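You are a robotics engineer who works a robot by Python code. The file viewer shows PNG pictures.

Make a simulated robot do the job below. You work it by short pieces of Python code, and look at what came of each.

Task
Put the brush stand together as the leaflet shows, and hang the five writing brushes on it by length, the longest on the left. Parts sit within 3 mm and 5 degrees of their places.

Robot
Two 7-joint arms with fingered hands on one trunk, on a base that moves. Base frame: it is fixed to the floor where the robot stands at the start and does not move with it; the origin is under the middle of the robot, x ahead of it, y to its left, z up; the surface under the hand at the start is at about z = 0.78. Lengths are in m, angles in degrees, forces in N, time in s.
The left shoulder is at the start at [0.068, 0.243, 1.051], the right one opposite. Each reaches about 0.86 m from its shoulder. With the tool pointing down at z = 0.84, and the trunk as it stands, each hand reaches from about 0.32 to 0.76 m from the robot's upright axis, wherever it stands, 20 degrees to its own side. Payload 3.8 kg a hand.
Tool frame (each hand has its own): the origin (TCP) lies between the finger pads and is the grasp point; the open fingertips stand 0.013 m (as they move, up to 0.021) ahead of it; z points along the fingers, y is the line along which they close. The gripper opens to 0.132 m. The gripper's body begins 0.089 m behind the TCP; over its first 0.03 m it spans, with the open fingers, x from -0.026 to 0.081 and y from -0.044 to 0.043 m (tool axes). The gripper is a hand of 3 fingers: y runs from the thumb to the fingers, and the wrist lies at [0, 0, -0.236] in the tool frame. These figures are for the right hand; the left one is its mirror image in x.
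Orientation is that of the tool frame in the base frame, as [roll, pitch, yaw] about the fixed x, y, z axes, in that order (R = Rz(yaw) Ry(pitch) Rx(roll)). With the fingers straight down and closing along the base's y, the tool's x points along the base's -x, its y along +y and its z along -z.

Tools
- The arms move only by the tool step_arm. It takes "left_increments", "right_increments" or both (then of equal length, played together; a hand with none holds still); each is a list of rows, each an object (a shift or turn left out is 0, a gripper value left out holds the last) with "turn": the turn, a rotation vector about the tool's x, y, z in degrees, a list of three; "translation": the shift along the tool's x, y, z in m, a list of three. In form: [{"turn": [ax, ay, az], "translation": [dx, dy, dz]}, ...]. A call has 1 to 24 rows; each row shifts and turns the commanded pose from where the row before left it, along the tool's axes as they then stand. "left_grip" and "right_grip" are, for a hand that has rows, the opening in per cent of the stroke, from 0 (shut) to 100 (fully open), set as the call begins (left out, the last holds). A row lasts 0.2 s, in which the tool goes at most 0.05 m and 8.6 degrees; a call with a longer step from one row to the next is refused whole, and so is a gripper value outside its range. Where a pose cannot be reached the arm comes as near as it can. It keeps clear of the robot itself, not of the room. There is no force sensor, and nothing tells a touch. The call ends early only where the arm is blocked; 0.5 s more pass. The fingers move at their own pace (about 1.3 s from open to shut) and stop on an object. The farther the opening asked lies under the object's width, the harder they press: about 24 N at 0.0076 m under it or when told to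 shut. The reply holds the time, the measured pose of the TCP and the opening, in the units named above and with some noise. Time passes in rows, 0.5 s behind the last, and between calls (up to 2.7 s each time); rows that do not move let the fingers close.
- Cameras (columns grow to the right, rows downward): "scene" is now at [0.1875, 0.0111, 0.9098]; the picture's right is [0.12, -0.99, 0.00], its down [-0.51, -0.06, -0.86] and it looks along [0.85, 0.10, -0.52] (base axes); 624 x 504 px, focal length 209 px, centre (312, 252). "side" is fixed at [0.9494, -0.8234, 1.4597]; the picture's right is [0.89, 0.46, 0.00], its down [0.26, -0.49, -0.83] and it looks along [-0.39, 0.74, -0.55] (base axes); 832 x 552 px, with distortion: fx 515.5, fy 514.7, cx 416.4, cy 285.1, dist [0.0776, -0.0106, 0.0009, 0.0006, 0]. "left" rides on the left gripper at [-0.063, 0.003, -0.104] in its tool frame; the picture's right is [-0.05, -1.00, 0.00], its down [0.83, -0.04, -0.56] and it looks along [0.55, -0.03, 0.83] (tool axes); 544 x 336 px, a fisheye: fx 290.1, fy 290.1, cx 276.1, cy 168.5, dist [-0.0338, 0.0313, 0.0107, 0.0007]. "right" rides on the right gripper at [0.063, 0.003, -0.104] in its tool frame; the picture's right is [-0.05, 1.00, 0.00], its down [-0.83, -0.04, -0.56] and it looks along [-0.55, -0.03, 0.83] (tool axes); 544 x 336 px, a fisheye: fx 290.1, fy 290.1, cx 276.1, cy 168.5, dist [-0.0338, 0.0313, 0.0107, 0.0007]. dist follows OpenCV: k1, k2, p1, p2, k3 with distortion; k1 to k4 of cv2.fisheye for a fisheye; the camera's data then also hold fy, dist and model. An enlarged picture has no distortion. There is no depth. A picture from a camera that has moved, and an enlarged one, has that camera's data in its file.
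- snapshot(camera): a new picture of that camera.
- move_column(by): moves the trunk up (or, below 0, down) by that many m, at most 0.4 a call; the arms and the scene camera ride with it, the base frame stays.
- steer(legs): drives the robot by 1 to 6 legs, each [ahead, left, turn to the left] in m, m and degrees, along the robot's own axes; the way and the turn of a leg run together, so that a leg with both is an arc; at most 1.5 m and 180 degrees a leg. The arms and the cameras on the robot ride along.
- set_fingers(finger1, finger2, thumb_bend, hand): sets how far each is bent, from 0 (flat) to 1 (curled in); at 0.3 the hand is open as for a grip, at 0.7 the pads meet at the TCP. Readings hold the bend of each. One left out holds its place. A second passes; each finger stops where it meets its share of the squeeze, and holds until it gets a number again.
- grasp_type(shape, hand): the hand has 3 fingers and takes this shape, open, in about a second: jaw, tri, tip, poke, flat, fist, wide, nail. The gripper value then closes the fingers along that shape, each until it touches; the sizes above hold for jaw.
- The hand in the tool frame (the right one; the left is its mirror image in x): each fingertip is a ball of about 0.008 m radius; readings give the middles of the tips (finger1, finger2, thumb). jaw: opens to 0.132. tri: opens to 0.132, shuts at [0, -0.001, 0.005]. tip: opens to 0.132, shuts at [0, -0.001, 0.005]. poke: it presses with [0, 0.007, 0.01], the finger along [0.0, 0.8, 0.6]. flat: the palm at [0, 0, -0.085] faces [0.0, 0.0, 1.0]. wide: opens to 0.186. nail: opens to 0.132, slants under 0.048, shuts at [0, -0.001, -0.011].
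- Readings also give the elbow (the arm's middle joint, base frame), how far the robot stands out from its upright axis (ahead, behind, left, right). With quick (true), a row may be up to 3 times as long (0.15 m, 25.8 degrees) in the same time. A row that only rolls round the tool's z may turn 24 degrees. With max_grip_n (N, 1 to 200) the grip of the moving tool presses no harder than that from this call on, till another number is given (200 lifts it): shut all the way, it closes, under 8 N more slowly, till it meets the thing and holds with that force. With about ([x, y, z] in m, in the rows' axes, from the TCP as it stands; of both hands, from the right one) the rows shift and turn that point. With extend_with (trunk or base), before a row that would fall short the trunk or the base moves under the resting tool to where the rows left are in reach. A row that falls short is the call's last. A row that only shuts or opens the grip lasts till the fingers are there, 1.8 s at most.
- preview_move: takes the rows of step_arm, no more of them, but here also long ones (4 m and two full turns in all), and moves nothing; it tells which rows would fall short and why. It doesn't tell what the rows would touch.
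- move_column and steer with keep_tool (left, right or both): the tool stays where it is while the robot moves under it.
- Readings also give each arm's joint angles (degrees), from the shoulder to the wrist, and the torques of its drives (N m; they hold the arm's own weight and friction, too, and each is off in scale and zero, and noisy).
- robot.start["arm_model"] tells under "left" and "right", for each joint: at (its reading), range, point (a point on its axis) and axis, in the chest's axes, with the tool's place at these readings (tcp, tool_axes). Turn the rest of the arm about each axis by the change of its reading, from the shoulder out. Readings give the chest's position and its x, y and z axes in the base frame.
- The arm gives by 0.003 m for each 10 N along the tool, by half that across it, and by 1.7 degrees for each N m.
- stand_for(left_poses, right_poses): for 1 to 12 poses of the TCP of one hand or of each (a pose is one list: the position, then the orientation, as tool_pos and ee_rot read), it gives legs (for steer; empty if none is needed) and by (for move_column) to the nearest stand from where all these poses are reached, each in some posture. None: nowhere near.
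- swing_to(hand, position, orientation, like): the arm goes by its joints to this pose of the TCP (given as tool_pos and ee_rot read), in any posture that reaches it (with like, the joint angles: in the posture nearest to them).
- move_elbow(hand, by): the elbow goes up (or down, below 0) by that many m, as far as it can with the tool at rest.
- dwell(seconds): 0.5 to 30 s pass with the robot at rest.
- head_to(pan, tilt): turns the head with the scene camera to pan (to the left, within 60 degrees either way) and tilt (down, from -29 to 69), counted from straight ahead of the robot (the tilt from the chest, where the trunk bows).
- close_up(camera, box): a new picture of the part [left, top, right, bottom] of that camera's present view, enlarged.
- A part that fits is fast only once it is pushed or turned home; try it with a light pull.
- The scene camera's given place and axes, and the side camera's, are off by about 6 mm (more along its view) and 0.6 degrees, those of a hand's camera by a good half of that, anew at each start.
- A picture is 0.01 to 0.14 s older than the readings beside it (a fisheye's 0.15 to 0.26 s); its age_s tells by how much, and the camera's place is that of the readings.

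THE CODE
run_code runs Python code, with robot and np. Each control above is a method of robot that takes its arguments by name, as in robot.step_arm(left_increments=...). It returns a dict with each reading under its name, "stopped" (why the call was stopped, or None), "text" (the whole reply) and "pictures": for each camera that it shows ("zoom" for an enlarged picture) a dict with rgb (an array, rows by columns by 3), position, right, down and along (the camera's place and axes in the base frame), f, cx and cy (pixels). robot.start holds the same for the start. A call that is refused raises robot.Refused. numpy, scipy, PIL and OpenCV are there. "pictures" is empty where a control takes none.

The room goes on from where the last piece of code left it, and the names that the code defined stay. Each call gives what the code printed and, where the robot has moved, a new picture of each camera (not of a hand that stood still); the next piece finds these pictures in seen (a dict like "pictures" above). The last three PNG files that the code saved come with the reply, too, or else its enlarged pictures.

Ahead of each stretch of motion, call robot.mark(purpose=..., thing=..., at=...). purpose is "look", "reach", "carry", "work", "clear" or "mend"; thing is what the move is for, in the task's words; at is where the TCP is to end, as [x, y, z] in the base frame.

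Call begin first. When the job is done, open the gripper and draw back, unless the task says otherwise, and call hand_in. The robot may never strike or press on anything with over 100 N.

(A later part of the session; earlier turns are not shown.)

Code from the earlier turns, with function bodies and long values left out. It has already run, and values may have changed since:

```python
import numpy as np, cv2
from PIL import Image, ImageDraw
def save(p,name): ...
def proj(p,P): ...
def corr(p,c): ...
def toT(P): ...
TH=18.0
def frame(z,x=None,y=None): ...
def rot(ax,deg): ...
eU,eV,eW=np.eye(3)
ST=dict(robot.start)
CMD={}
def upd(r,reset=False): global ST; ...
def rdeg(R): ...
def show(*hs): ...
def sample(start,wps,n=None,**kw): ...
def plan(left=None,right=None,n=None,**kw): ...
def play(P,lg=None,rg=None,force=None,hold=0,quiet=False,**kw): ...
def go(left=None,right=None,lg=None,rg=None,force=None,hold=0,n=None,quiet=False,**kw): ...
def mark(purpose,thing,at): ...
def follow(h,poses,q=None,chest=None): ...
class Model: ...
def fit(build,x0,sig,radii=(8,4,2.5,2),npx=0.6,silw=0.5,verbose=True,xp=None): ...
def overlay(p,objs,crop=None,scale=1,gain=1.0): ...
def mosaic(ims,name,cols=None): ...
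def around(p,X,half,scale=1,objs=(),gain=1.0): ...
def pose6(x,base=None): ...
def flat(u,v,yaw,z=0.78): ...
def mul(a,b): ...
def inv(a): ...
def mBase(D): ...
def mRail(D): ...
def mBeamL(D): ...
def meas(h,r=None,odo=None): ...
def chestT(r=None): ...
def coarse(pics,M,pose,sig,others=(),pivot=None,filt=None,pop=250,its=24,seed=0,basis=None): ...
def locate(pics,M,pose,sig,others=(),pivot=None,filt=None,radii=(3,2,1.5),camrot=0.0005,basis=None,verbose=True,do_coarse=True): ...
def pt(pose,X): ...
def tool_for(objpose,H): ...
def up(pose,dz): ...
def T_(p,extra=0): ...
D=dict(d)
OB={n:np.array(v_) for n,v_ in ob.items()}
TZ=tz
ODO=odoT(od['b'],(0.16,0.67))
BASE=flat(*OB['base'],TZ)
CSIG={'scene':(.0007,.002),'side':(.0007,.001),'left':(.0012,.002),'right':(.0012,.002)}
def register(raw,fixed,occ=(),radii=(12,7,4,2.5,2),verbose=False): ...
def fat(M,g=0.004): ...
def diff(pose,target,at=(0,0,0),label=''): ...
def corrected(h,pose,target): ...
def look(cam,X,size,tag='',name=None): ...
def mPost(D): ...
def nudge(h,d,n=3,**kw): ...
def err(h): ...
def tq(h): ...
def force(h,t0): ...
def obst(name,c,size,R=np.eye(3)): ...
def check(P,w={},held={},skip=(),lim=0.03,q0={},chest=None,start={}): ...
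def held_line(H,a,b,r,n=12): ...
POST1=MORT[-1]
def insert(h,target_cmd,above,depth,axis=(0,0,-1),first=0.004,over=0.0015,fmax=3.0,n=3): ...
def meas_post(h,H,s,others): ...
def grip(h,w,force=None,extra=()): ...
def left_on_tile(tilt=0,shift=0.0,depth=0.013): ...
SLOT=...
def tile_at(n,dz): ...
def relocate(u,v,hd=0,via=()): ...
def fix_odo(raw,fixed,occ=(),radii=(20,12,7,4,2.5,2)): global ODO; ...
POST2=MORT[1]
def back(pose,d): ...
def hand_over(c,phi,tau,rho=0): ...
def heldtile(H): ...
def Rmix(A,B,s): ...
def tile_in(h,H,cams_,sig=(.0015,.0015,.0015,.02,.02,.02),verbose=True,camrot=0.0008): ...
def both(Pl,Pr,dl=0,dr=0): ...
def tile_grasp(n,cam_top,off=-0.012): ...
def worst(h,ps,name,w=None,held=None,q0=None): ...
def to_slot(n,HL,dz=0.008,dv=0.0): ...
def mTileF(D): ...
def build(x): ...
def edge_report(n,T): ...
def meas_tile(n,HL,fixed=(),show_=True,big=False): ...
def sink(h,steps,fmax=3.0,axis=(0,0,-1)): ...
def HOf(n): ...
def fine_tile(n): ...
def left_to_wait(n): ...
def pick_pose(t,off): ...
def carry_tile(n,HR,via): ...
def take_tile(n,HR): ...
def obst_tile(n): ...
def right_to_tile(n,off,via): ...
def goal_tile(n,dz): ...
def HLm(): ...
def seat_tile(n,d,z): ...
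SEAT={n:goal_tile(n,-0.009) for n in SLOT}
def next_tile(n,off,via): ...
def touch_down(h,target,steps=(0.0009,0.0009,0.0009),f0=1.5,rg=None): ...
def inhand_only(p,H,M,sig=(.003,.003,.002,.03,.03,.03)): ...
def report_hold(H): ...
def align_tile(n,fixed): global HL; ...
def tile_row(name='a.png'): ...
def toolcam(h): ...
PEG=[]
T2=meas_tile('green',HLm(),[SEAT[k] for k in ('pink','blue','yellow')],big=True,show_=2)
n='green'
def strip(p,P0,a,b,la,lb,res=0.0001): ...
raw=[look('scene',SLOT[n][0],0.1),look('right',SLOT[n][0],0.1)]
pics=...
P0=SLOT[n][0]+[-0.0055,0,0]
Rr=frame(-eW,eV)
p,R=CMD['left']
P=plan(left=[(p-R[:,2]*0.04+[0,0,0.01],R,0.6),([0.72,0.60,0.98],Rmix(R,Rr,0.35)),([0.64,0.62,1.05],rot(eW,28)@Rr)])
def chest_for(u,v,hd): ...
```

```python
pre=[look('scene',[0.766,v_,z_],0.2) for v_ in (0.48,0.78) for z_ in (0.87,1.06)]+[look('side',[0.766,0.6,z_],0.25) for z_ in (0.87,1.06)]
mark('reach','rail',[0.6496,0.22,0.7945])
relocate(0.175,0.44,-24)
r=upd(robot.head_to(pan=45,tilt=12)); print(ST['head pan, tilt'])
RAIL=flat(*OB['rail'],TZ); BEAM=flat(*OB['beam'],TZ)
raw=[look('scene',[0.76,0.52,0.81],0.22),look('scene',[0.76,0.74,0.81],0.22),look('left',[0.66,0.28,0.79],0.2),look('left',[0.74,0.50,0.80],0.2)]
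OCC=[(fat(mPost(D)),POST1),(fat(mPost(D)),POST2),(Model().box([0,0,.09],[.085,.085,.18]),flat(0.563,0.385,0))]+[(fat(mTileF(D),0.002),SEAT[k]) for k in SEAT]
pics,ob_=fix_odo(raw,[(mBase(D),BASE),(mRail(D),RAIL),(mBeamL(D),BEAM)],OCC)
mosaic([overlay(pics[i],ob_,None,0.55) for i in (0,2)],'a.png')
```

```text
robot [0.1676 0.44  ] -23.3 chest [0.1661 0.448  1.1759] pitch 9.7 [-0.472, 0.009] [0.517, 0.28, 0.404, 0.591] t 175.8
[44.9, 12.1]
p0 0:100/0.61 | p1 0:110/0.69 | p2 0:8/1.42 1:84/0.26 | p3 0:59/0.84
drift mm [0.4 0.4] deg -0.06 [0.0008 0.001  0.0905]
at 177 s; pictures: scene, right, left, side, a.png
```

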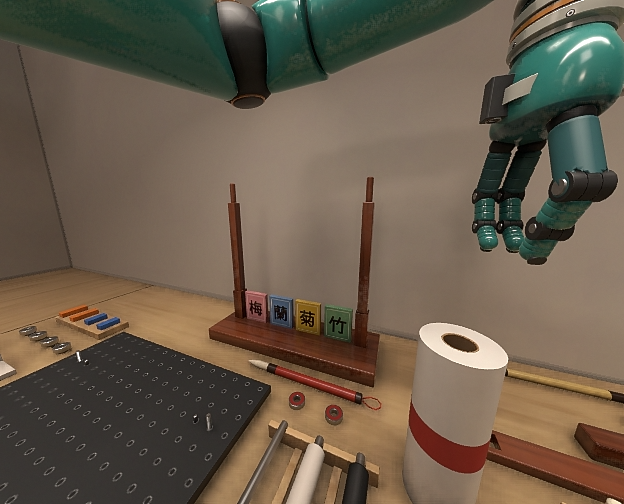

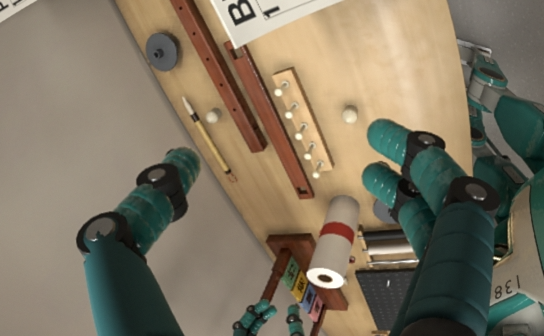

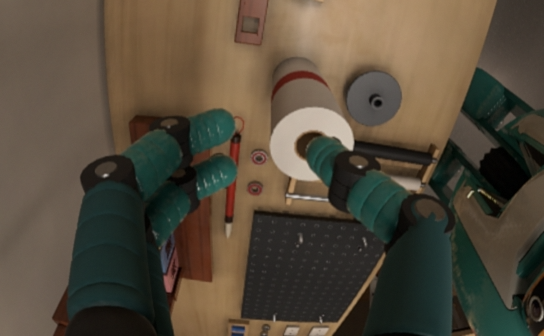

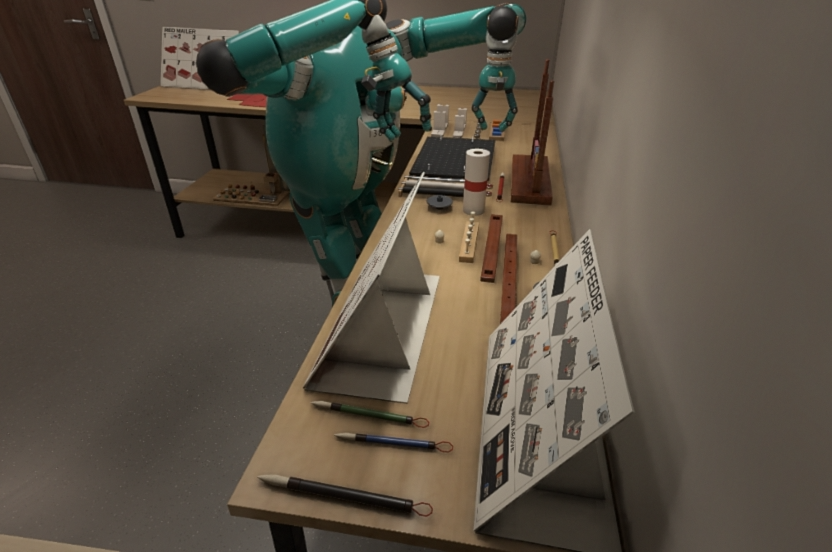

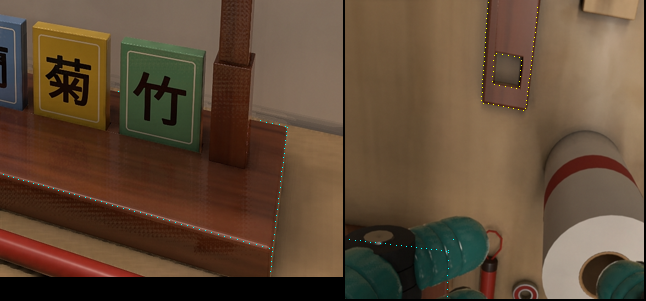

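```python
def rail_grasp(v_,du=0.0): 
    return pt(RAIL,[du,v_-RAIL[0][1],0.0140]),frame(-eW,RAIL[1][:,1])
g=rail_grasp(0.2195,0.002)
P=plan(left=[([0.645,0.24,1.0],g[1]),(g[0]+[0,0,0.05],g[1],0.6)]); check(P,{'left':0.044})
play(P,lg=0.044,hold=1)
raw=[look('left',[0.63,0.22,0.80],0.14),look('right',[0.61,0.22,0.82],0.14),look('scene',[0.61,0.22,0.82],0.14)]
pics=[T_(p) for p in raw]
def mark_pts(p,X,crop_at,half,scale,gain=1.3):
    I=around(p,crop_at,half,scale,[],gain); d=ImageDraw.Draw(I); uv0=proj(p,crop_at); hw=half if np.ndim(half) else (half,half); o=np.array([int(uv0[0]-hw[0]),int(uv0[1]-hw[1])])
    for a in (proj(p,np.array(X))-o+0.5)*scale: d.ellipse([a[0]-2,a[1]-2,a[0]+2,a[1]+2],outline='magenta')
    return I
Pm=meas('left'); X=[PEG[0],PEG[1],pt(Pm,[0,-0.030,0.004]),pt(Pm,[0,-0.053,-0.042])]
mosaic([overlay(pics[0],[dict(M=mRail(D),pose=RAIL),dict(M=mBeamL(D),pose=BEAM)],None,0.7,1.3),mark_pts(pics[1],X,[0.60,0.22,0.85],(190,190),1),mark_pts(pics[0],X,[0.60,0.22,0.83],(150,190),1)],'a.png')
```

```text
left 9 rows; ik err 0.0 q end [ 91.  20. -81.  61.  87. -79.  82.] J5 87.0 100.0 J6 -94.0 -79.0 J7 82.0 97.0 {'pegs': (9, 8)}
left p [0.6506 0.2182 0.8431] err mm [-1.  -1.2 -0.7] deg [0.1  0.1  0.27] w 0.0442 q [ 90  20 -80  61  86 -80  82] elb [0.58 0.5  1.14]
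at 180 s; pictures: scene, left, side, a.png
```

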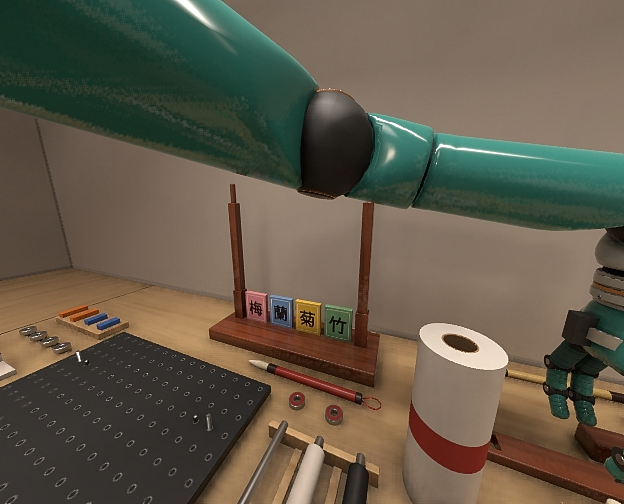

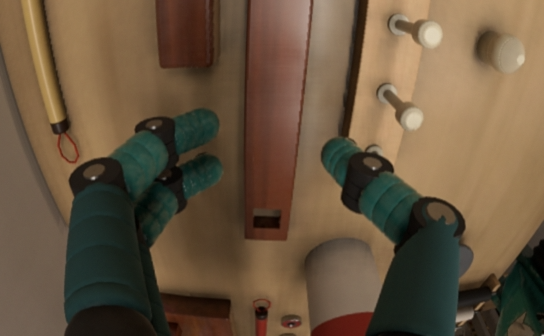

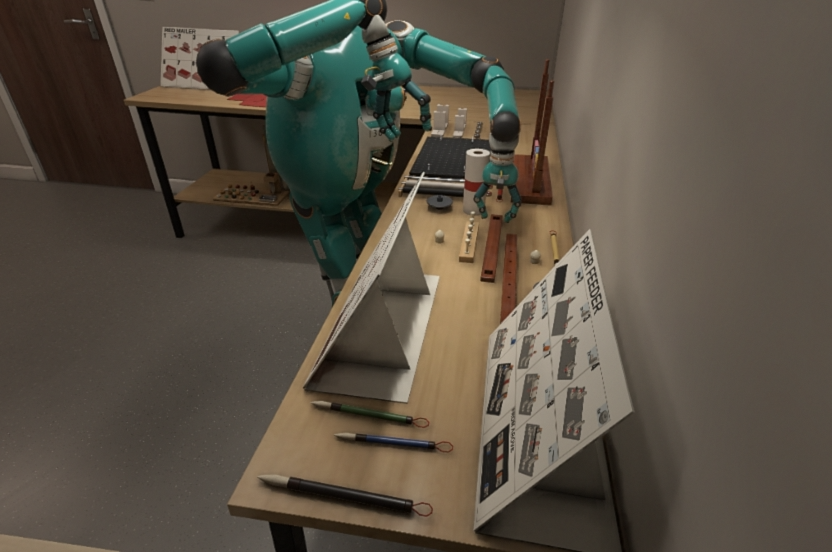

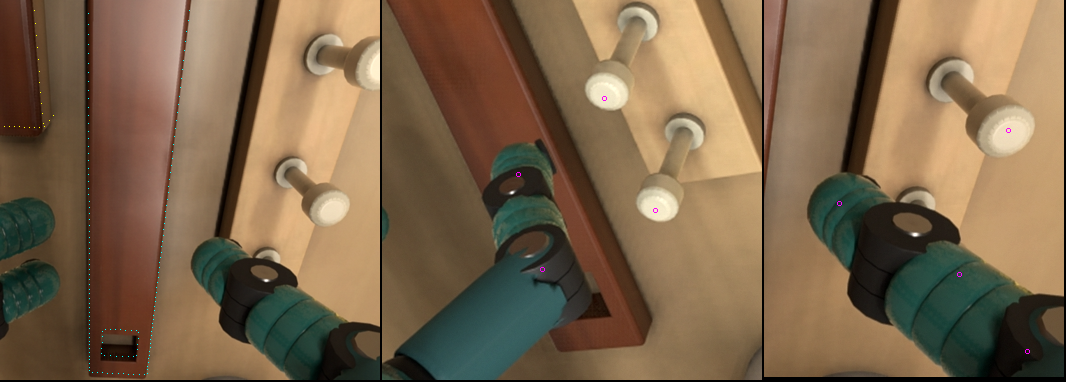

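```python
g=(g[0]+[0.0003,0.002,0.0005],g[1]); t0=tq('left')
go(left=[(g[0]+[0,0,0.035],g[1],0.3),(g[0]+[0,0,0.002],g[1],0.2)],quiet=True); print(force('left',t0))
touch_down('left',g,f0=2.5)
grip('left',0.0,force=24,extra=[0,0,0]); print(ST['left_fingertips'])
HRl=mul(inv(CMD['left']),RAIL); HRl=(HRl[0]+[0,0,-0.001],HRl[1])
mark('carry','rail',[0.766,0.70,0.894])
nudge('left',[0,0,0.02],4,hold=1)
def mRailF(D):
    M=Model().box([0,0,D['rh']/2],[D['rw'],D['rl'],D['rh']],bev=0.0007)
    for s in (-1,1):
        M.rect([0,s*D['pp']/2,D['rh']],[D['ro'],0,0],[0,D['ro'],0],eW); M.rect([0,s*D['pp']/2,0],[D['ro'],0,0],[0,D['ro'],0],-eW)
    return M
T=mul(CMD['left'],HRl); raw=[look('side',T[0],0.25),look('right',pt(T,[0,-0.05,0]),0.25),look('right',pt(T,[0,0.12,0]),0.15),look('left',pt(T,[0,0.1,0]),0.16)]
pics=[T_(p) for p in raw]; T2=locate(pics,mRailF(D),T,[.002,.002,.002,.03,.02,.008],pivot=[0,0.07,0],camrot=0.001); diff(T2,T,(0,0.07,0))
mosaic([around(pics[0],T[0],(120,200),1,[dict(M=mRailF(D),pose=T2)],1.3),overlay(pics[3],[dict(M=mRailF(D),pose=T2)],None,0.73,1.3)],'a.png')
```

```text
[ 0.   0.1 -0.3]
0.7939 [ 0.1 -0.1 -1.1]
0.7937 [-0.1 -0.4 -2.8]
left p [0.6506 0.2216 0.7934] err mm [-1.4  0.2  0. ] deg [0.   0.   0.17] w 0.0317 q [ 87  17 -83  57  85 -75  80] elb [0.58 0.5  1.11]
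[[-0.0125, 0.0218, 0.0049], [0.0124, 0.0226, 0.0044], [-0.0002, -0.0231, 0.0027]]
left p [0.6515 0.2225 0.8141] err mm [-0.4  1.1  0.7] deg [0.1  0.1  0.27] w 0.0306 q [ 88  18 -82  59  85 -77  81] elb [0.58 0.5  1.12]
p0 0:184/0.34 | p1 0:205/1.00 | p2 0:141/0.23 | p3 0:99/0.42
  sd mm [0.15 0.4  0.33] deg [0.04 0.4  0.04]
 off mm [ 1.85  2.67 -1.2 ] deg [ 4.19  1.77 -0.08]
at 185 s; pictures: scene, left, side, a.png
```

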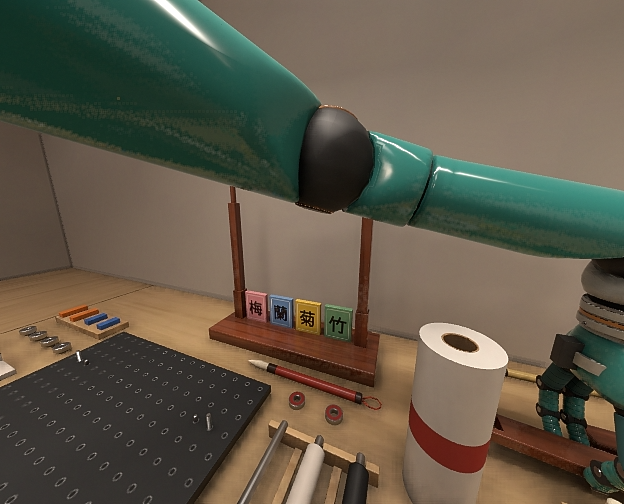

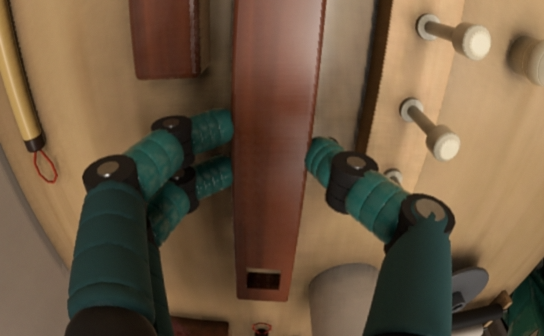

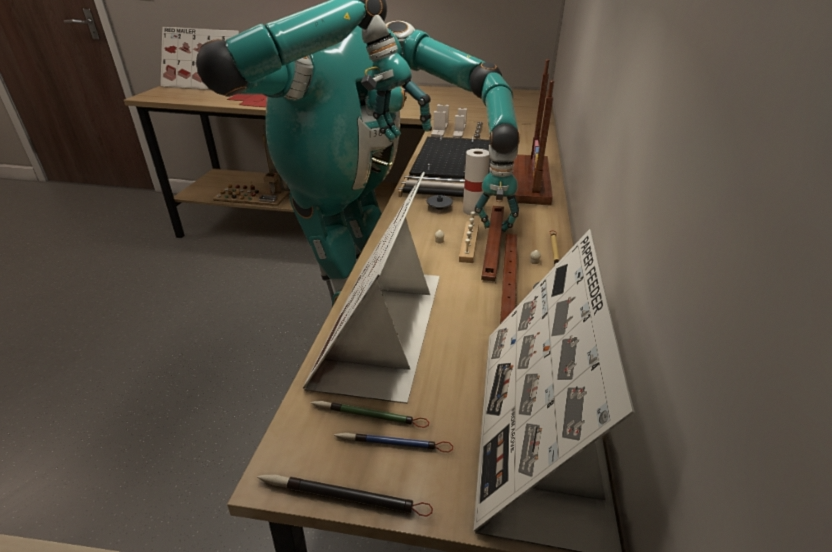

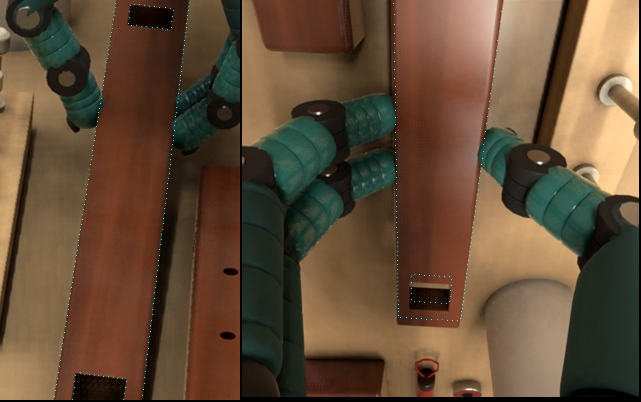

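```python
mark('work','rail',g[0]+RAIL[1][:,1]*0.070)
p,R=CMD['left']; s=RAIL[1][:,1]*0.070; t0=tq('left')
go(left=[(p+s,R,0.4),(p+s-[0,0,0.0185],R,0.2)],blend=0.25); print(force('left',t0))
grip('left',0.045)
mark('reach','rail',g[0])
p2_,R=CMD['left']
go(left=[(p2_+[0,0,0.022],R,0.4),(p+[0.0003,0,0.004],R,0.5)],blend=0.25,hold=1)
RAIL2=(RAIL[0]+s,RAIL[1])
raw=[look('side',RAIL2[0],0.3),look('right',pt(RAIL2,[0,-0.06,0]),0.25),look('right',pt(RAIL2,[0,0.12,0]),0.15),look('left',pt(RAIL2,[0,0.1,0]),0.2),look('left',pt(RAIL2,[0,-0.02,0]),0.1)]
pics=[T_(p_) for p_ in raw]; RAIL2=locate(pics,mRailF(D),RAIL2,[.003,.004,.0001,1e-5,1e-5,.01],camrot=0.002); print(RAIL2[0],rdeg(RAIL2[1])); diff(CMD['left'],(RAIL2[0],Rr))
mosaic([overlay(pics[i],[dict(M=mRailF(D),pose=RAIL2)],None,0.6,1.3) for i in (1,3)],'a.png')
```

```text
left p [0.652  0.292  0.7948] err mm [-1.7  0.6 -0.1] deg [0.   0.   0.27] w 0.0305 q [ 84  31 -84  76  82 -74  86] elb [0.6  0.57 1.12]
[-0.5 -1.  -2.8]
left p [0.6518 0.2905 0.7948] err mm [-1.9 -0.9 -0.1] deg [0.   0.   0.17] w 0.0474 q [ 84  30 -84  76  82 -74  86] elb [0.61 0.57 1.12]
left p [0.6495 0.22   0.8186] err mm [-2.7 -1.4  1.2] deg [0.1  0.1  0.27] w 0.0457 q [ 88  18 -80  59  84 -78  81] elb [0.58 0.5  1.12]
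p0 0:172/0.34 | p1 0:206/0.40 | p2 0:169/0.45 | p3 0:134/0.52 | p4 0:43/0.10
  sd mm [0.19 0.72 0.1 ] deg [0.   0.   0.03]
[0.6504 0.223  0.7798] [ 0.      0.     -1.3947]
 off mm [ -1.53   1.85 -37.56] deg [0.   0.   1.44]
at 189 s; pictures: scene, left, side, a.png
```

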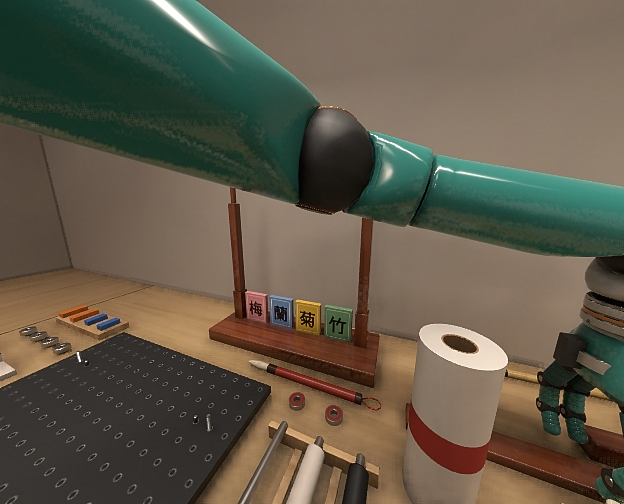

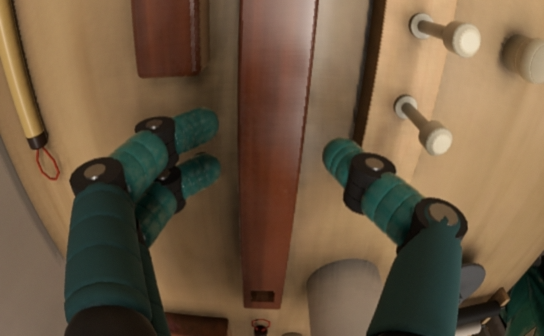

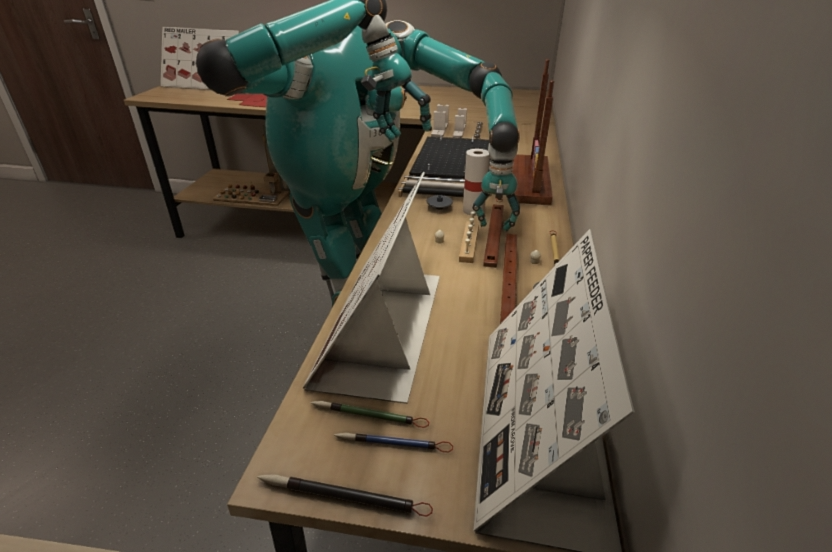

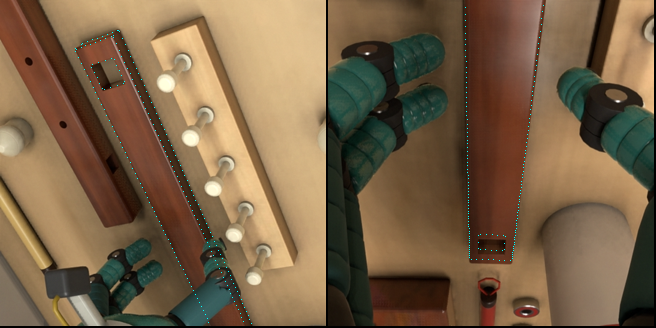

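```python
g=(g[0]+[0.0003,0.0008,-0.0008],g[1])
touch_down('left',g,f0=2.5)
grip('left',0.0,force=22,extra=[0,0,0]); print(ST['left_fingertips'])
HRl=mul(inv(CMD['left']),RAIL2); HRl=(HRl[0]+[0,0,-0.001],HRl[1])
mark('carry','rail',[0.766,0.631,0.894])
nudge('left',[0,0,0.025],4,hold=1)
T=mul(CMD['left'],HRl); raw=[look('side',T[0],0.25),look('right',pt(T,[0,-0.08,0]),0.22),look('right',pt(T,[0,0.12,0]),0.15),look('left',pt(T,[0,0.1,0]),0.16)]
pics=[T_(p) for p in raw]; T2=locate(pics,mRailF(D),T,[.002,.002,.002,.02,.02,.008],camrot=0.001); diff(T2,T)
def heldrail(H): return np.r_[held_line(H,[0.01,-0.168,0.006],[0.01,0.168,0.006],0.008,20),held_line(H,[-0.01,-0.168,0.006],[-0.01,0.168,0.006],0.008,20)]
RAILT=mul(BASE,(np.array([D['dx'],0,D['bh']]),np.eye(3)))
HRl=mul(inv(CMD['left']),T2); top=tool_for(up(RAILT,D['pl']+0.009),HRl); p,R=CMD['left']
P=plan(left=[(p+[0,0,0.12],R,0.7),([0.665,0.33,1.10],R,0.8),([0.70,0.58,1.17],top[1],0.8),(top[0]+[-0.01,0,0.008],top[1],0.6),(top[0],top[1],0.3)]); check(P,held={'left':heldrail(HRl)})
mosaic([around(pics[0],T[0],(100,160),1,[dict(M=mRailF(D),pose=T2)],1.3),overlay(pics[3],[dict(M=mRailF(D),pose=T2)],None,0.59,1.3)],'a.png')
```

```text
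0.795 [-0.1  0.4 -3.7]
left p [0.6525 0.2231 0.7944] err mm [0.3 0.9 0.9] deg [-0.1  -0.1   0.27] w 0.0295 q [ 87  17 -82  57  84 -75  80] elb [0.58 0.51 1.11]
[[-0.0124, 0.0223, 0.0058], [0.0121, 0.0222, 0.0054], [-0.0004, -0.0232, 0.0042]]
left p [0.6507 0.2233 0.8188] err mm [-1.5  1.1  0.3] deg [-0.2   0.1   0.27] w 0.0295 q [ 88  19 -81  60  85 -77  81] elb [0.58 0.5  1.12]
p0 0:137/0.33 | p1 0:185/0.23 | p2 0:133/0.53 | p3 0:150/0.57
  sd mm [0.16 0.43 0.29] deg [0.08 0.38 0.03]
 off mm [0.21 0.11 0.57] deg [0.28 2.12 0.04]
left 21 rows; ik err 0.0 q end [  98.   84.  -63.   85.  102. -108.   49.] J5 86.0 109.0 J6 -109.0 -78.0 J7 49.0 85.0 {'post1': (6, 20), 'pegs': (7, 0), 'post2': (6, 20)}
at 194 s; pictures: scene, left, side, a.png
```

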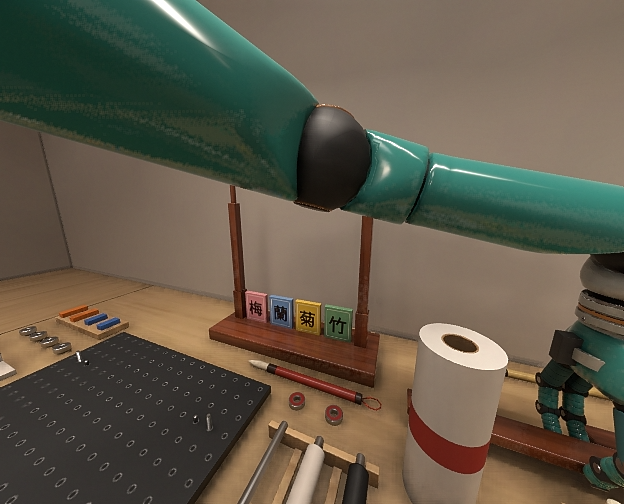

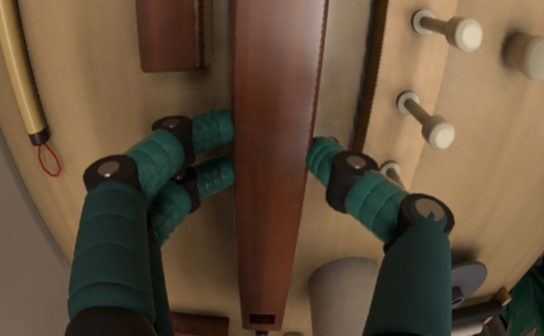

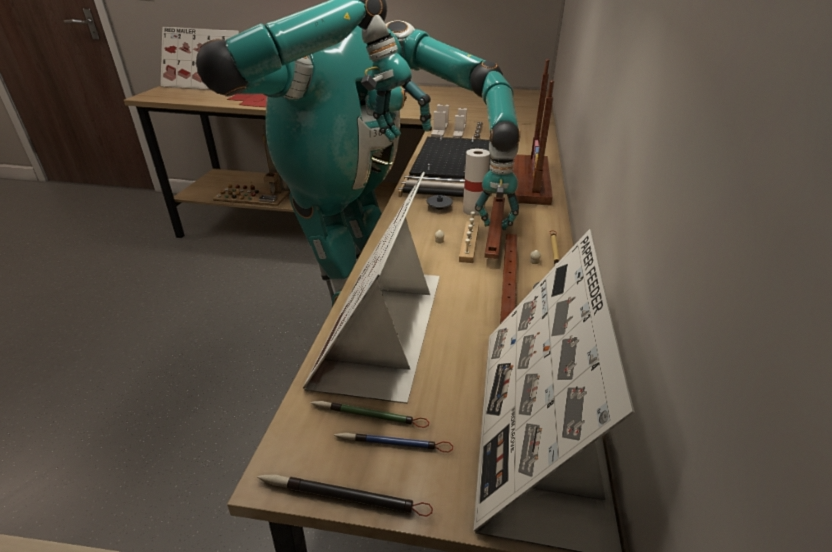

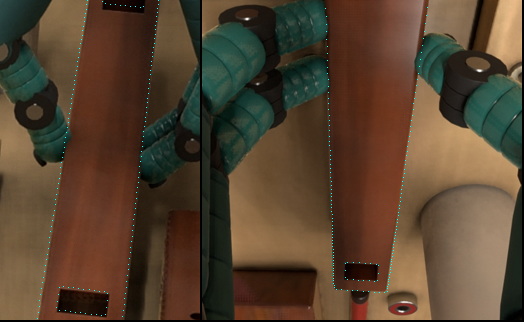

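```python
play(P,hold=2)
def top_views(z,sz=0.09,left=True):
    return [look('scene',[0.766,0.48,z],sz),look('scene',[0.766,0.781,z],sz*1.2),look('side',[0.766,0.6,z],0.14)]+([look('left',[0.766,0.781,z],sz)] if left else [])
raw=top_views(1.12,0.12)+[look('scene',[0.766,0.5,0.86],0.2),look('scene',[0.766,0.76,0.86],0.2),look('side',[0.766,0.6,0.87],0.25)]
T=mul(CMD['left'],HRl)
pics=[T_(p) for p in raw]
ob_=[dict(M=mRailF(D),pose=T),dict(M=mPost(D),pose=POST1),dict(M=mPost(D),pose=POST2)]
mosaic([around(pics[0],[0.766,0.48,1.12],(130,130),1,ob_,1.4),around(pics[1],[0.766,0.781,1.12],(130,130),1,ob_,1.4),around(pics[2],[0.766,0.6,1.125],(100,130),1,ob_,1.4),around(pics[3],[0.766,0.781,1.13],(130,130),1,ob_,1.4)],'a.png')
```

```text
left p [0.7677 0.6311 1.1526] err mm [ 0.1  1.1 -0.1] deg [-0.13  0.02 -0.29] w 0.0296 q [  98   84  -63   84  102 -108   49] elb [0.55 0.82 1.28]
at 198 s; pictures: scene, left, side, a.png
```

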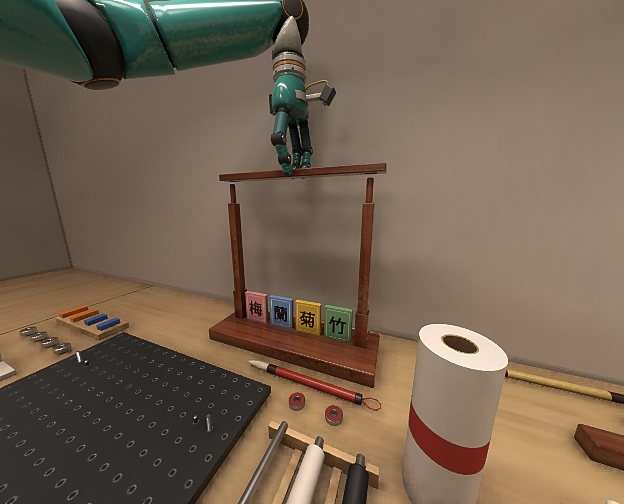

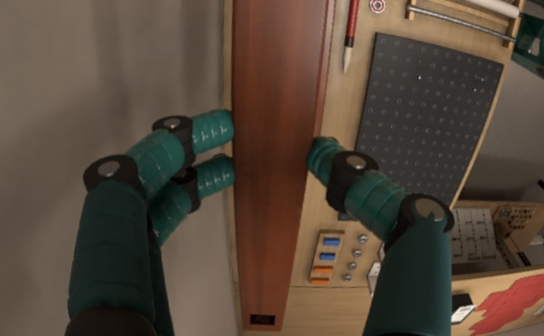

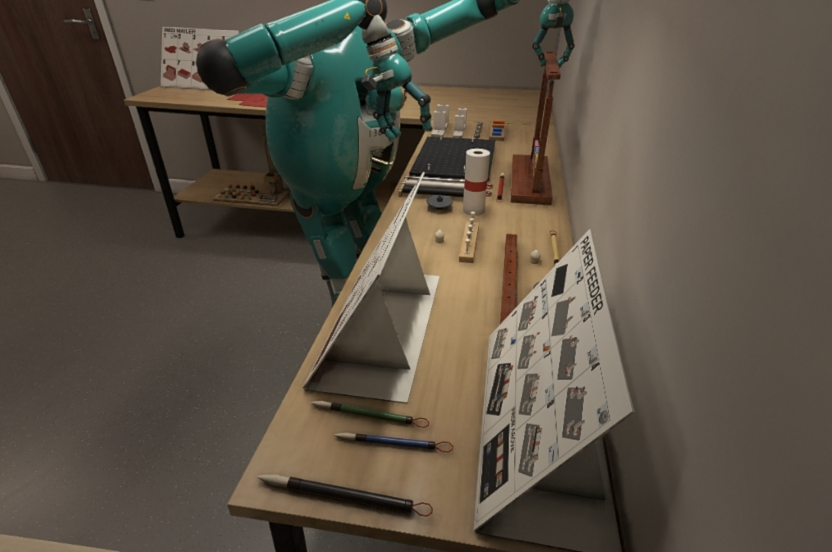

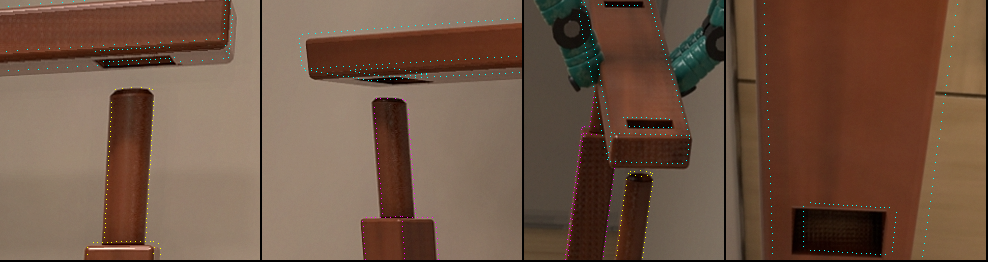

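```python
def fit_top(raw,M,T,sigT=(.002,.002,.002,.01,.02,.01),extra=(),verbose=True,radii=(7,5,3,2,2),pre=True,occ=()):
    pics=[T_(p) for p in raw]; keys=[p['cam'] for p in raw]; ks=sorted(set(keys)); MP=mPost(D); MB=mBase(D); MT=mTileF(D)
    if pre: T=coarse(pics,M,T,np.array(sigT)*0.8,[(MP,POST1),(MP,POST2)])
    def build(x):
        return [corr(p,x[18+6*ks.index(k):24+6*ks.index(k)]) for p,k in zip(pics,keys)],[dict(M=M,pose=pose6(x[:6],T)),dict(M=MP,pose=pose6(x[6:12],POST1)),dict(M=MP,pose=pose6(x[12:18],POST2)),dict(M=MB,pose=BASE)]+[dict(M=fat(MT,0.001),pose=SEAT[k],occ=True) for k in SEAT]+list(extra)+[dict(M=m,pose=q,occ=True) for m,q in occ]
    sp=[.0006,.0006,.0003,.002,.002,.02]
    xs,sd_=fit(build,np.zeros(18+6*len(ks)),np.r_[sigT,sp,sp,np.concatenate([[CSIG[k][0]]*3+[CSIG[k][1]]*3 for k in ks])],radii=radii,verbose=verbose)
    pics,ob_=build(xs); return [o['pose'] for o in ob_[:3]],pics,ob_
def hole_report(T,P1,P2,zref,zt=0.0):
    out=[]
    for s,Pp in ((-1,P1),(1,P2)):
        d=pt(T,[0,s*D['pp']/2,zt])-pt(Pp,[0,0,zref]); out.append(d); print('hole - post mm',(d*1000).round(2),'post yaw',rdeg(Pp[1]).round(2))
    print('turn',rdeg(T[1]).round(2)); return out
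(T2,P1,P2),pics,ob_=fit_top(raw,mRailF(D),T); d1,d2=hole_report(T2,P1,P2,D['pl'])
def goal_on(P1,P2,zref,dz):
    a=pt(P1,[0,0,zref]); b=pt(P2,[0,0,zref]); return (a+b)/2+[0,0,dz],frame(eW,y=b-a)
gl=goal_on(P1,P2,D['ul'],0.003); c=corrected('left',T2,gl); t0=tq('left')
go(left=[(c[0]+[0,0,0.044],c[1],0.15),(c[0],c[1],0.25)],blend=0.1,hold=2); print(force('left',t0))
HRl=mul(inv(CMD['left']),gl); POST1,POST2=P1,P2
def meas_rail(T,z):
    raw=top_views(z,0.09)+[look('scene',[0.766,0.5,0.86],0.2),look('scene',[0.766,0.76,0.86],0.2),look('side',[0.766,0.6,0.87],0.25)]
    (T2,P1,P2),pics,ob_=fit_top(raw,mRailF(D),T,(.001,.001,.001,.005,.01,.005)); hole_report(T2,P1,P2,D['ul'])
    mosaic([around(pics[0],[0.766,0.48,z],(75,60),2.2,[],1.5),around(pics[1],[0.766,0.781,z],(75,60),2.2,[],1.5),around(pics[2],[0.766,0.48,z],(55,44),3,[],1.5),around(pics[3],[0.766,0.781,z+0.015],(132,132),1,[],1.5)],'a.png')
    return T2,P1,P2,pics,ob_
T2,P1,P2,pics,ob_=meas_rail(gl,1.095)
```

```text
p0 0:142/0.37 1:109/0.56 | p1 0:192/0.37 2:113/0.40 | p2 0:106/0.51 1:94/0.67 2:128/0.19 | p3 0:135/0.36 | p4 1:204/0.35 3:41/0.45 | p5 2:156/0.36 3:62/0.79 | p6 1:206/0.55 2:104/0.23 3:137/0.28
hole - post mm [ 1.13 -0.11  8.68] post yaw [-0.    0.04 -0.7 ]
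hole - post mm [ 3.16 -0.52  7.93] post yaw [-0.16 -0.04 -2.74]
turn [-0.1   1.25 -0.44]
left p [0.7651 0.6308 1.1042] err mm [-0.   0.6 -1.2] deg [-0.23  0.08 -0.06] w 0.0296 q [  92   87  -64   91  101 -100   51] elb [0.54 0.84 1.27]
[-0.   0.3 -0.1]
p0 0:91/0.85 1:131/0.50 | p1 0:112/0.65 2:127/0.26 | p2 0:111/0.55 1:92/0.59 2:91/0.16 | p3 0:138/0.43 2:28/0.46 | p4 1:204/0.38 3:41/0.39 | p5 2:145/0.29 3:62/0.67 | p6 1:207/0.46 2:72/0.17 3:136/0.30
hole - post mm [1.13 0.33 0.87] post yaw [-0.04  0.05 -0.74]
hole - post mm [ 0.14 -0.18  1.51] post yaw [-0.23 -0.04 -1.88]
turn [ 0.13 -1.    0.16]
at 200 s; pictures: scene, left, side, a.png
```

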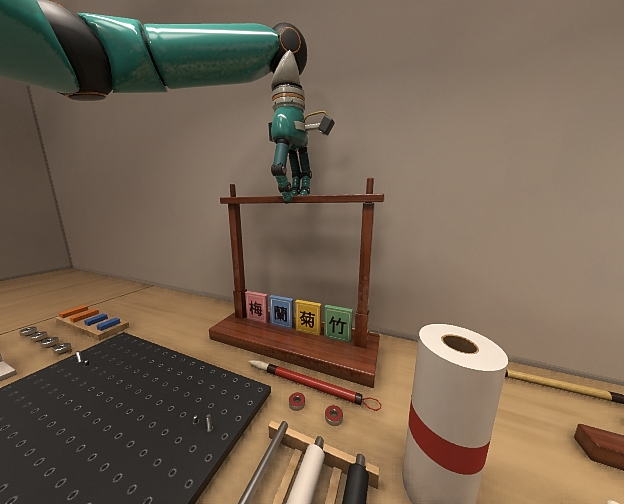

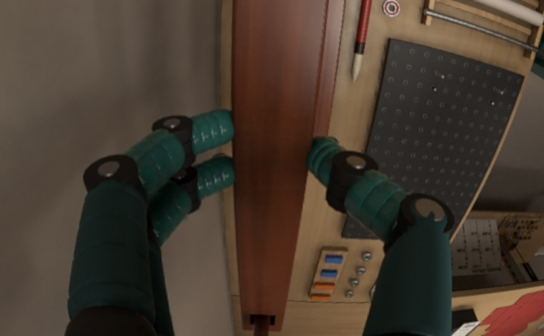

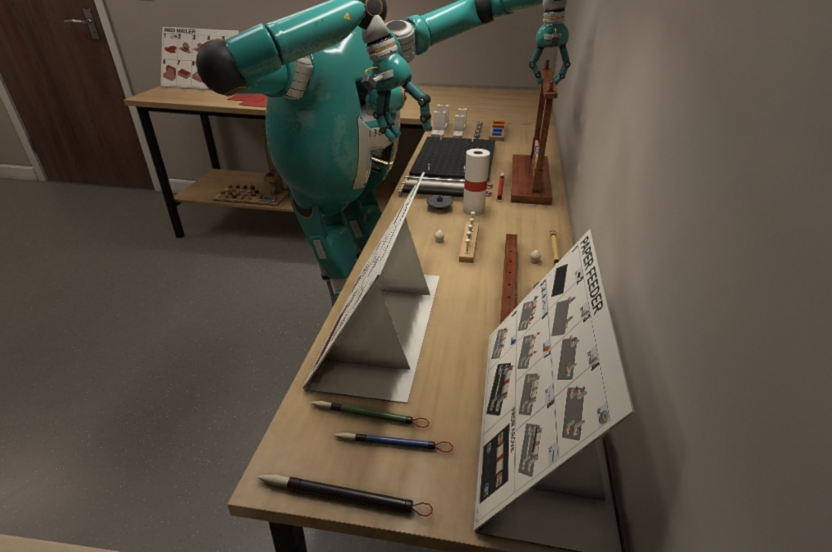

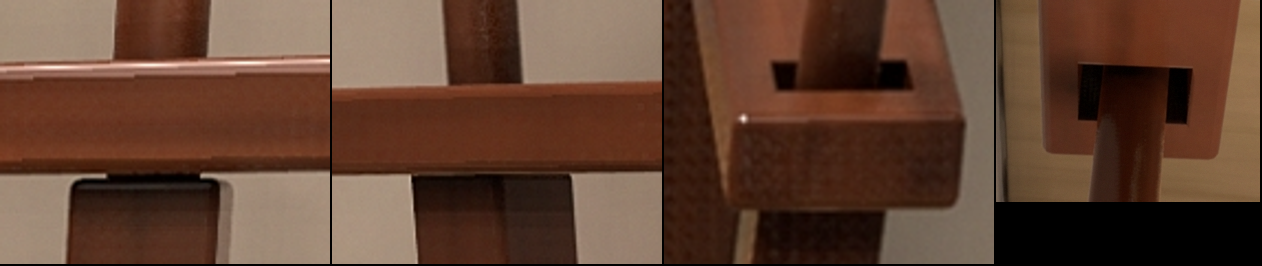

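```python
mark('work','rail',[0.766,0.631,0.894])
p,R=CMD['left']; R=rot(eW,-0.12)@R; p=p+[-0.00035,0,0]; t0=tq('left')
go(left=[(p,R,0.05),(p-[0,0,0.007],R,0.05)],blend=0.1,hold=1,quiet=True); print(force('left',t0),tq('left')-t0)
gl=(T2[0]+[-0.00035,0,-0.007],rot(eW,-0.12)@T2[1])
T2,P1b,P2b,pics,ob_=meas_rail(gl,1.088)
P=plan(left=[(p-[0,0,0.21],R,0.35)]); check(P)
```

```text
[-0.1 -0.   0.4] [-0.13  0.68  0.17  0.    0.05  0.04  0.04]
p0 0:91/0.76 1:128/0.49 | p1 0:110/0.70 2:127/0.26 | p2 0:110/0.64 1:86/0.60 2:95/0.19 | p3 0:141/0.40 2:27/0.56 | p4 1:204/0.37 3:40/0.29 | p5 2:143/0.31 3:63/0.25 | p6 1:206/0.44 2:72/0.14 3:136/0.34
hole - post mm [-0.3   0.28 -6.07] post yaw [-0.03  0.05 -0.75]
hole - post mm [-0.3  -0.1  -5.28] post yaw [-0.21 -0.09 -1.74]
turn [ 0.21 -1.68  0.02]
left 14 rows; ik err 0.0 q end [ 72.  83. -72.  97.  90. -74.  55.] J5 90.0 101.0 J6 -98.0 -74.0 J7 52.0 55.0 {'blue': (12, 13), 'yellow': (12, 13)}
at 202 s; pictures: scene, left, side, a.png
```

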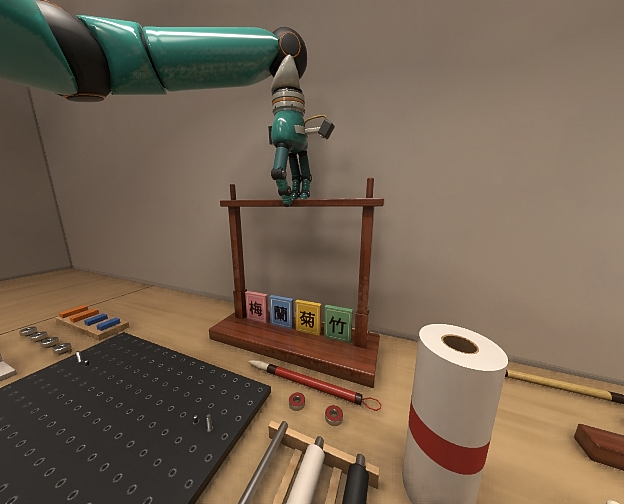

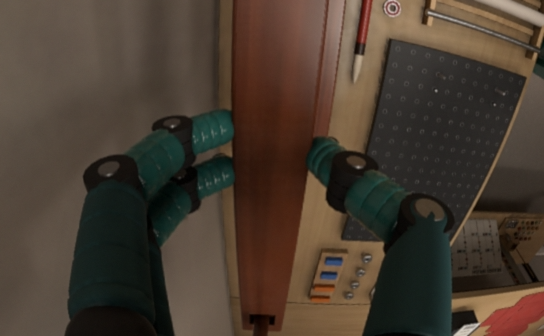

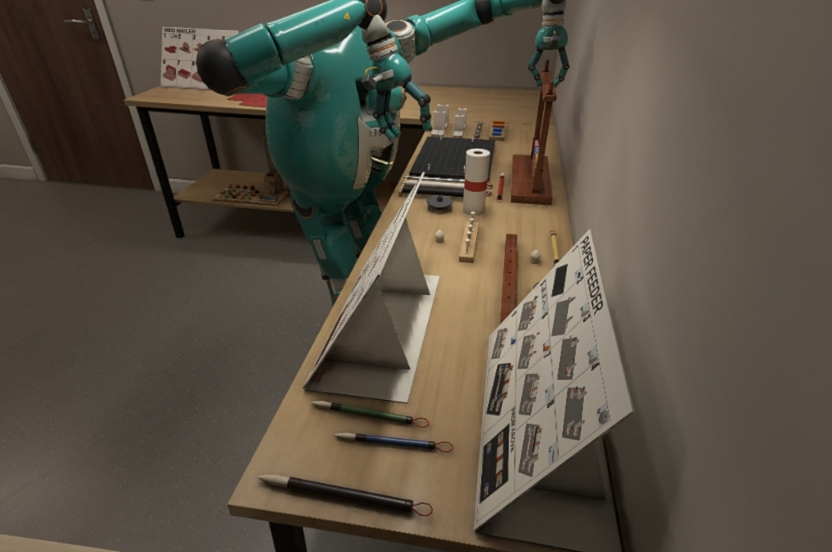

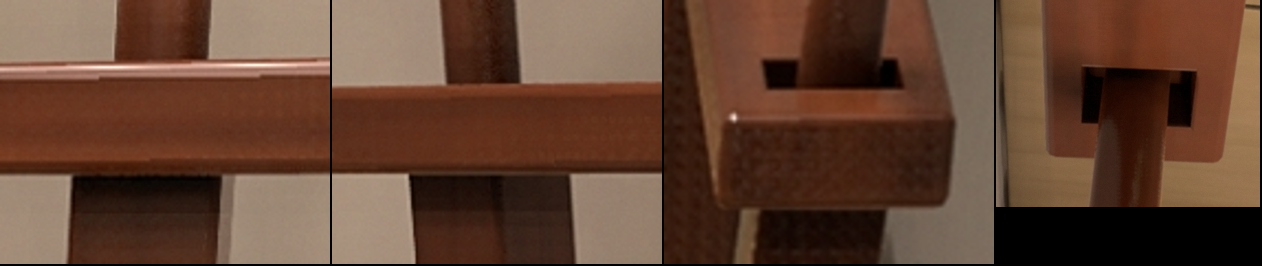

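```python
p,R=CMD['left']; t0=tq('left')
go(left=[(p+[0.0003,0,-0.197],R,0.35)],quiet=True); t1=tq('left'); print(err('left'))
tot,f=sink('left',[0.007,0.0015,0.0015],fmax=2.5)
def front_view(name='a.png',z=0.88,h=0.06,w=0.2):
    p=T_(look('scene',[0.766,0.63,z],0.42)); save(strip(p,np.array([0.75,0.631,z]),-eV,eW,(-w,w),(-h,h),0.0004),name)
front_view(z=0.87,h=0.04)
```

```text
[-1.7016  0.4963 -0.2582]
down 7.0 force [-0.6  0.9 -1.6]
down 8.5 force [-0.4  0.4 -2.6]
at 207 s; pictures: scene, left, side, a.png
```

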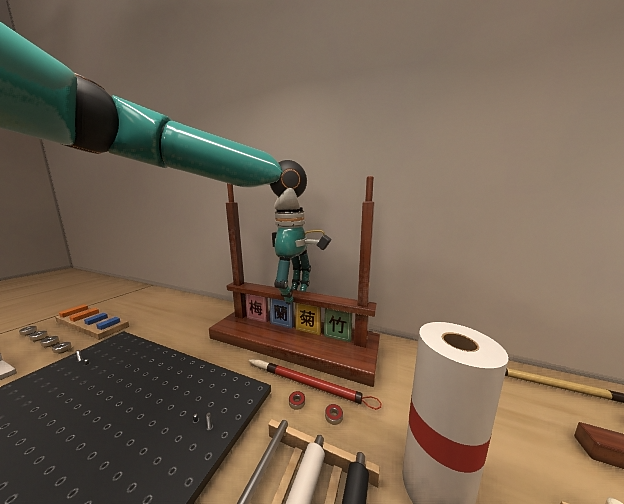

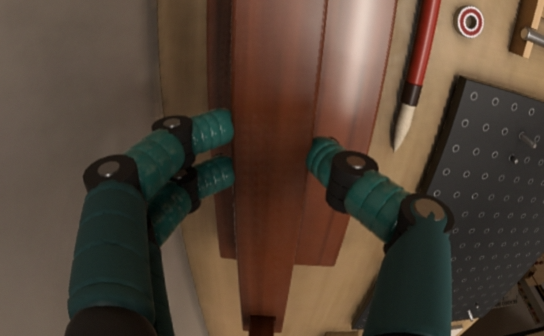

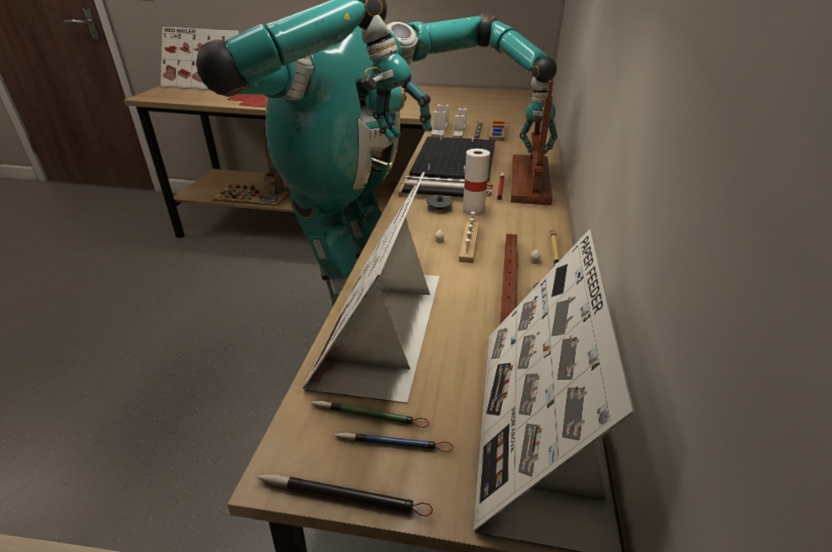

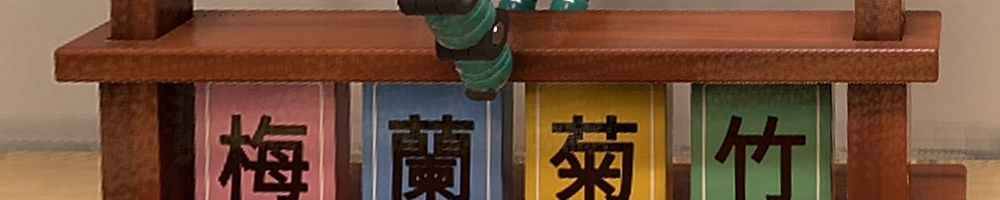

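```python
obst('rail',RAILT[0]+[0,0,0.079],[0.034,0.35,0.012])
mark('clear','rail',[0.64,0.60,1.03]); grip('left',0.05)
p,R=CMD['left']
P=plan(left=[(p+[0,0,0.04],R,0.6),([0.70,0.62,1.0],R),([0.645,0.62,1.04],R)]); check(P,{'left':0.05}); play(P)
sv=T_(look('side',[0.766,0.48,0.87],0.1)); sv2=T_(look('scene',[0.766,0.48,0.87],0.1))
mark('reach','beam',[0.694,-0.012,0.797])
relocate(0.187,0.49,0)
r=upd(robot.head_to(pan=14,tilt=12))
raw=[look('scene',[0.76,0.52,0.81],0.22),look('scene',[0.76,0.74,0.81],0.22),look('right',[0.69,0.12,0.79],0.25),look('right',[0.74,0.50,0.80],0.2),look('left',[0.74,0.78,0.80],0.2)]
OCC=OCC+[(fat(mRailF(D),0.002),up(RAILT,0.073))]
pics,ob_=fix_odo(raw,[(mBase(D),BASE),(mBeamL(D),BEAM)],OCC); show()
mosaic([around(sv,[0.766,0.48,0.875],(60,45),3,[dict(M=mRailF(D),pose=up(RAILT,0.073))],1.6),overlay(pics[2],ob_,None,0.5)],'a.png')
```

```text
left p [0.7636 0.6318 0.8948] err mm [-1.5  1.6  1.9] deg [-0.13  0.18  0.06] w 0.05 q [ 72  84 -72  98  90 -73  55] elb [0.55 0.85 1.2 ]
left 6 rows; ik err 0.0 q end [ 84. 100. -63. 124. 104. -88.  70.] J5 91.0 104.0 J6 -88.0 -75.0 J7 55.0 70.0 {'blue': (27, 0), 'yellow': (27, 0), 'rail': (9, 0)}
left p [0.6443 0.6234 1.0374] err mm [-0.7  3.4 -2.6] deg [-0.23 -0.02  0.06] w 0.0502 q [ 83 100 -62 124 104 -87  69] elb [0.5  0.89 1.27]
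robot [0.1866 0.4854] -0.9 chest [0.182  0.4922 1.1775] pitch 9.2 [-0.474, 0.008] [0.469, 0.28, 0.613, 0.59] t 211.5
p0 0:102/0.35 | p1 0:102/0.19 | p2 0:42/0.35 1:21/0.24 | p3 0:119/0.65 | p4 0:30/0.09
drift mm [-0.1 -0.9] deg 0.12 [0.0007 0.001  0.0829]
left p [0.5568 0.8338 1.0375] err mm [-0.2 -0.2  0.2] deg [ 0.04 -0.09  0.  ] w 0.0502 q [ 83  99 -63 124 104 -87  69] elb [0.31 1.02 1.27]
right p [0.6014 0.2151 1.12  ] err mm [ 0.  -0.2  0. ] deg [0. 0. 0.] w 0.075 q [  79   88  -40  124   99  -90 -123] elb [ 0.35 -0.04  1.25]
at 213 s; pictures: scene, right, left, side, a.png
```

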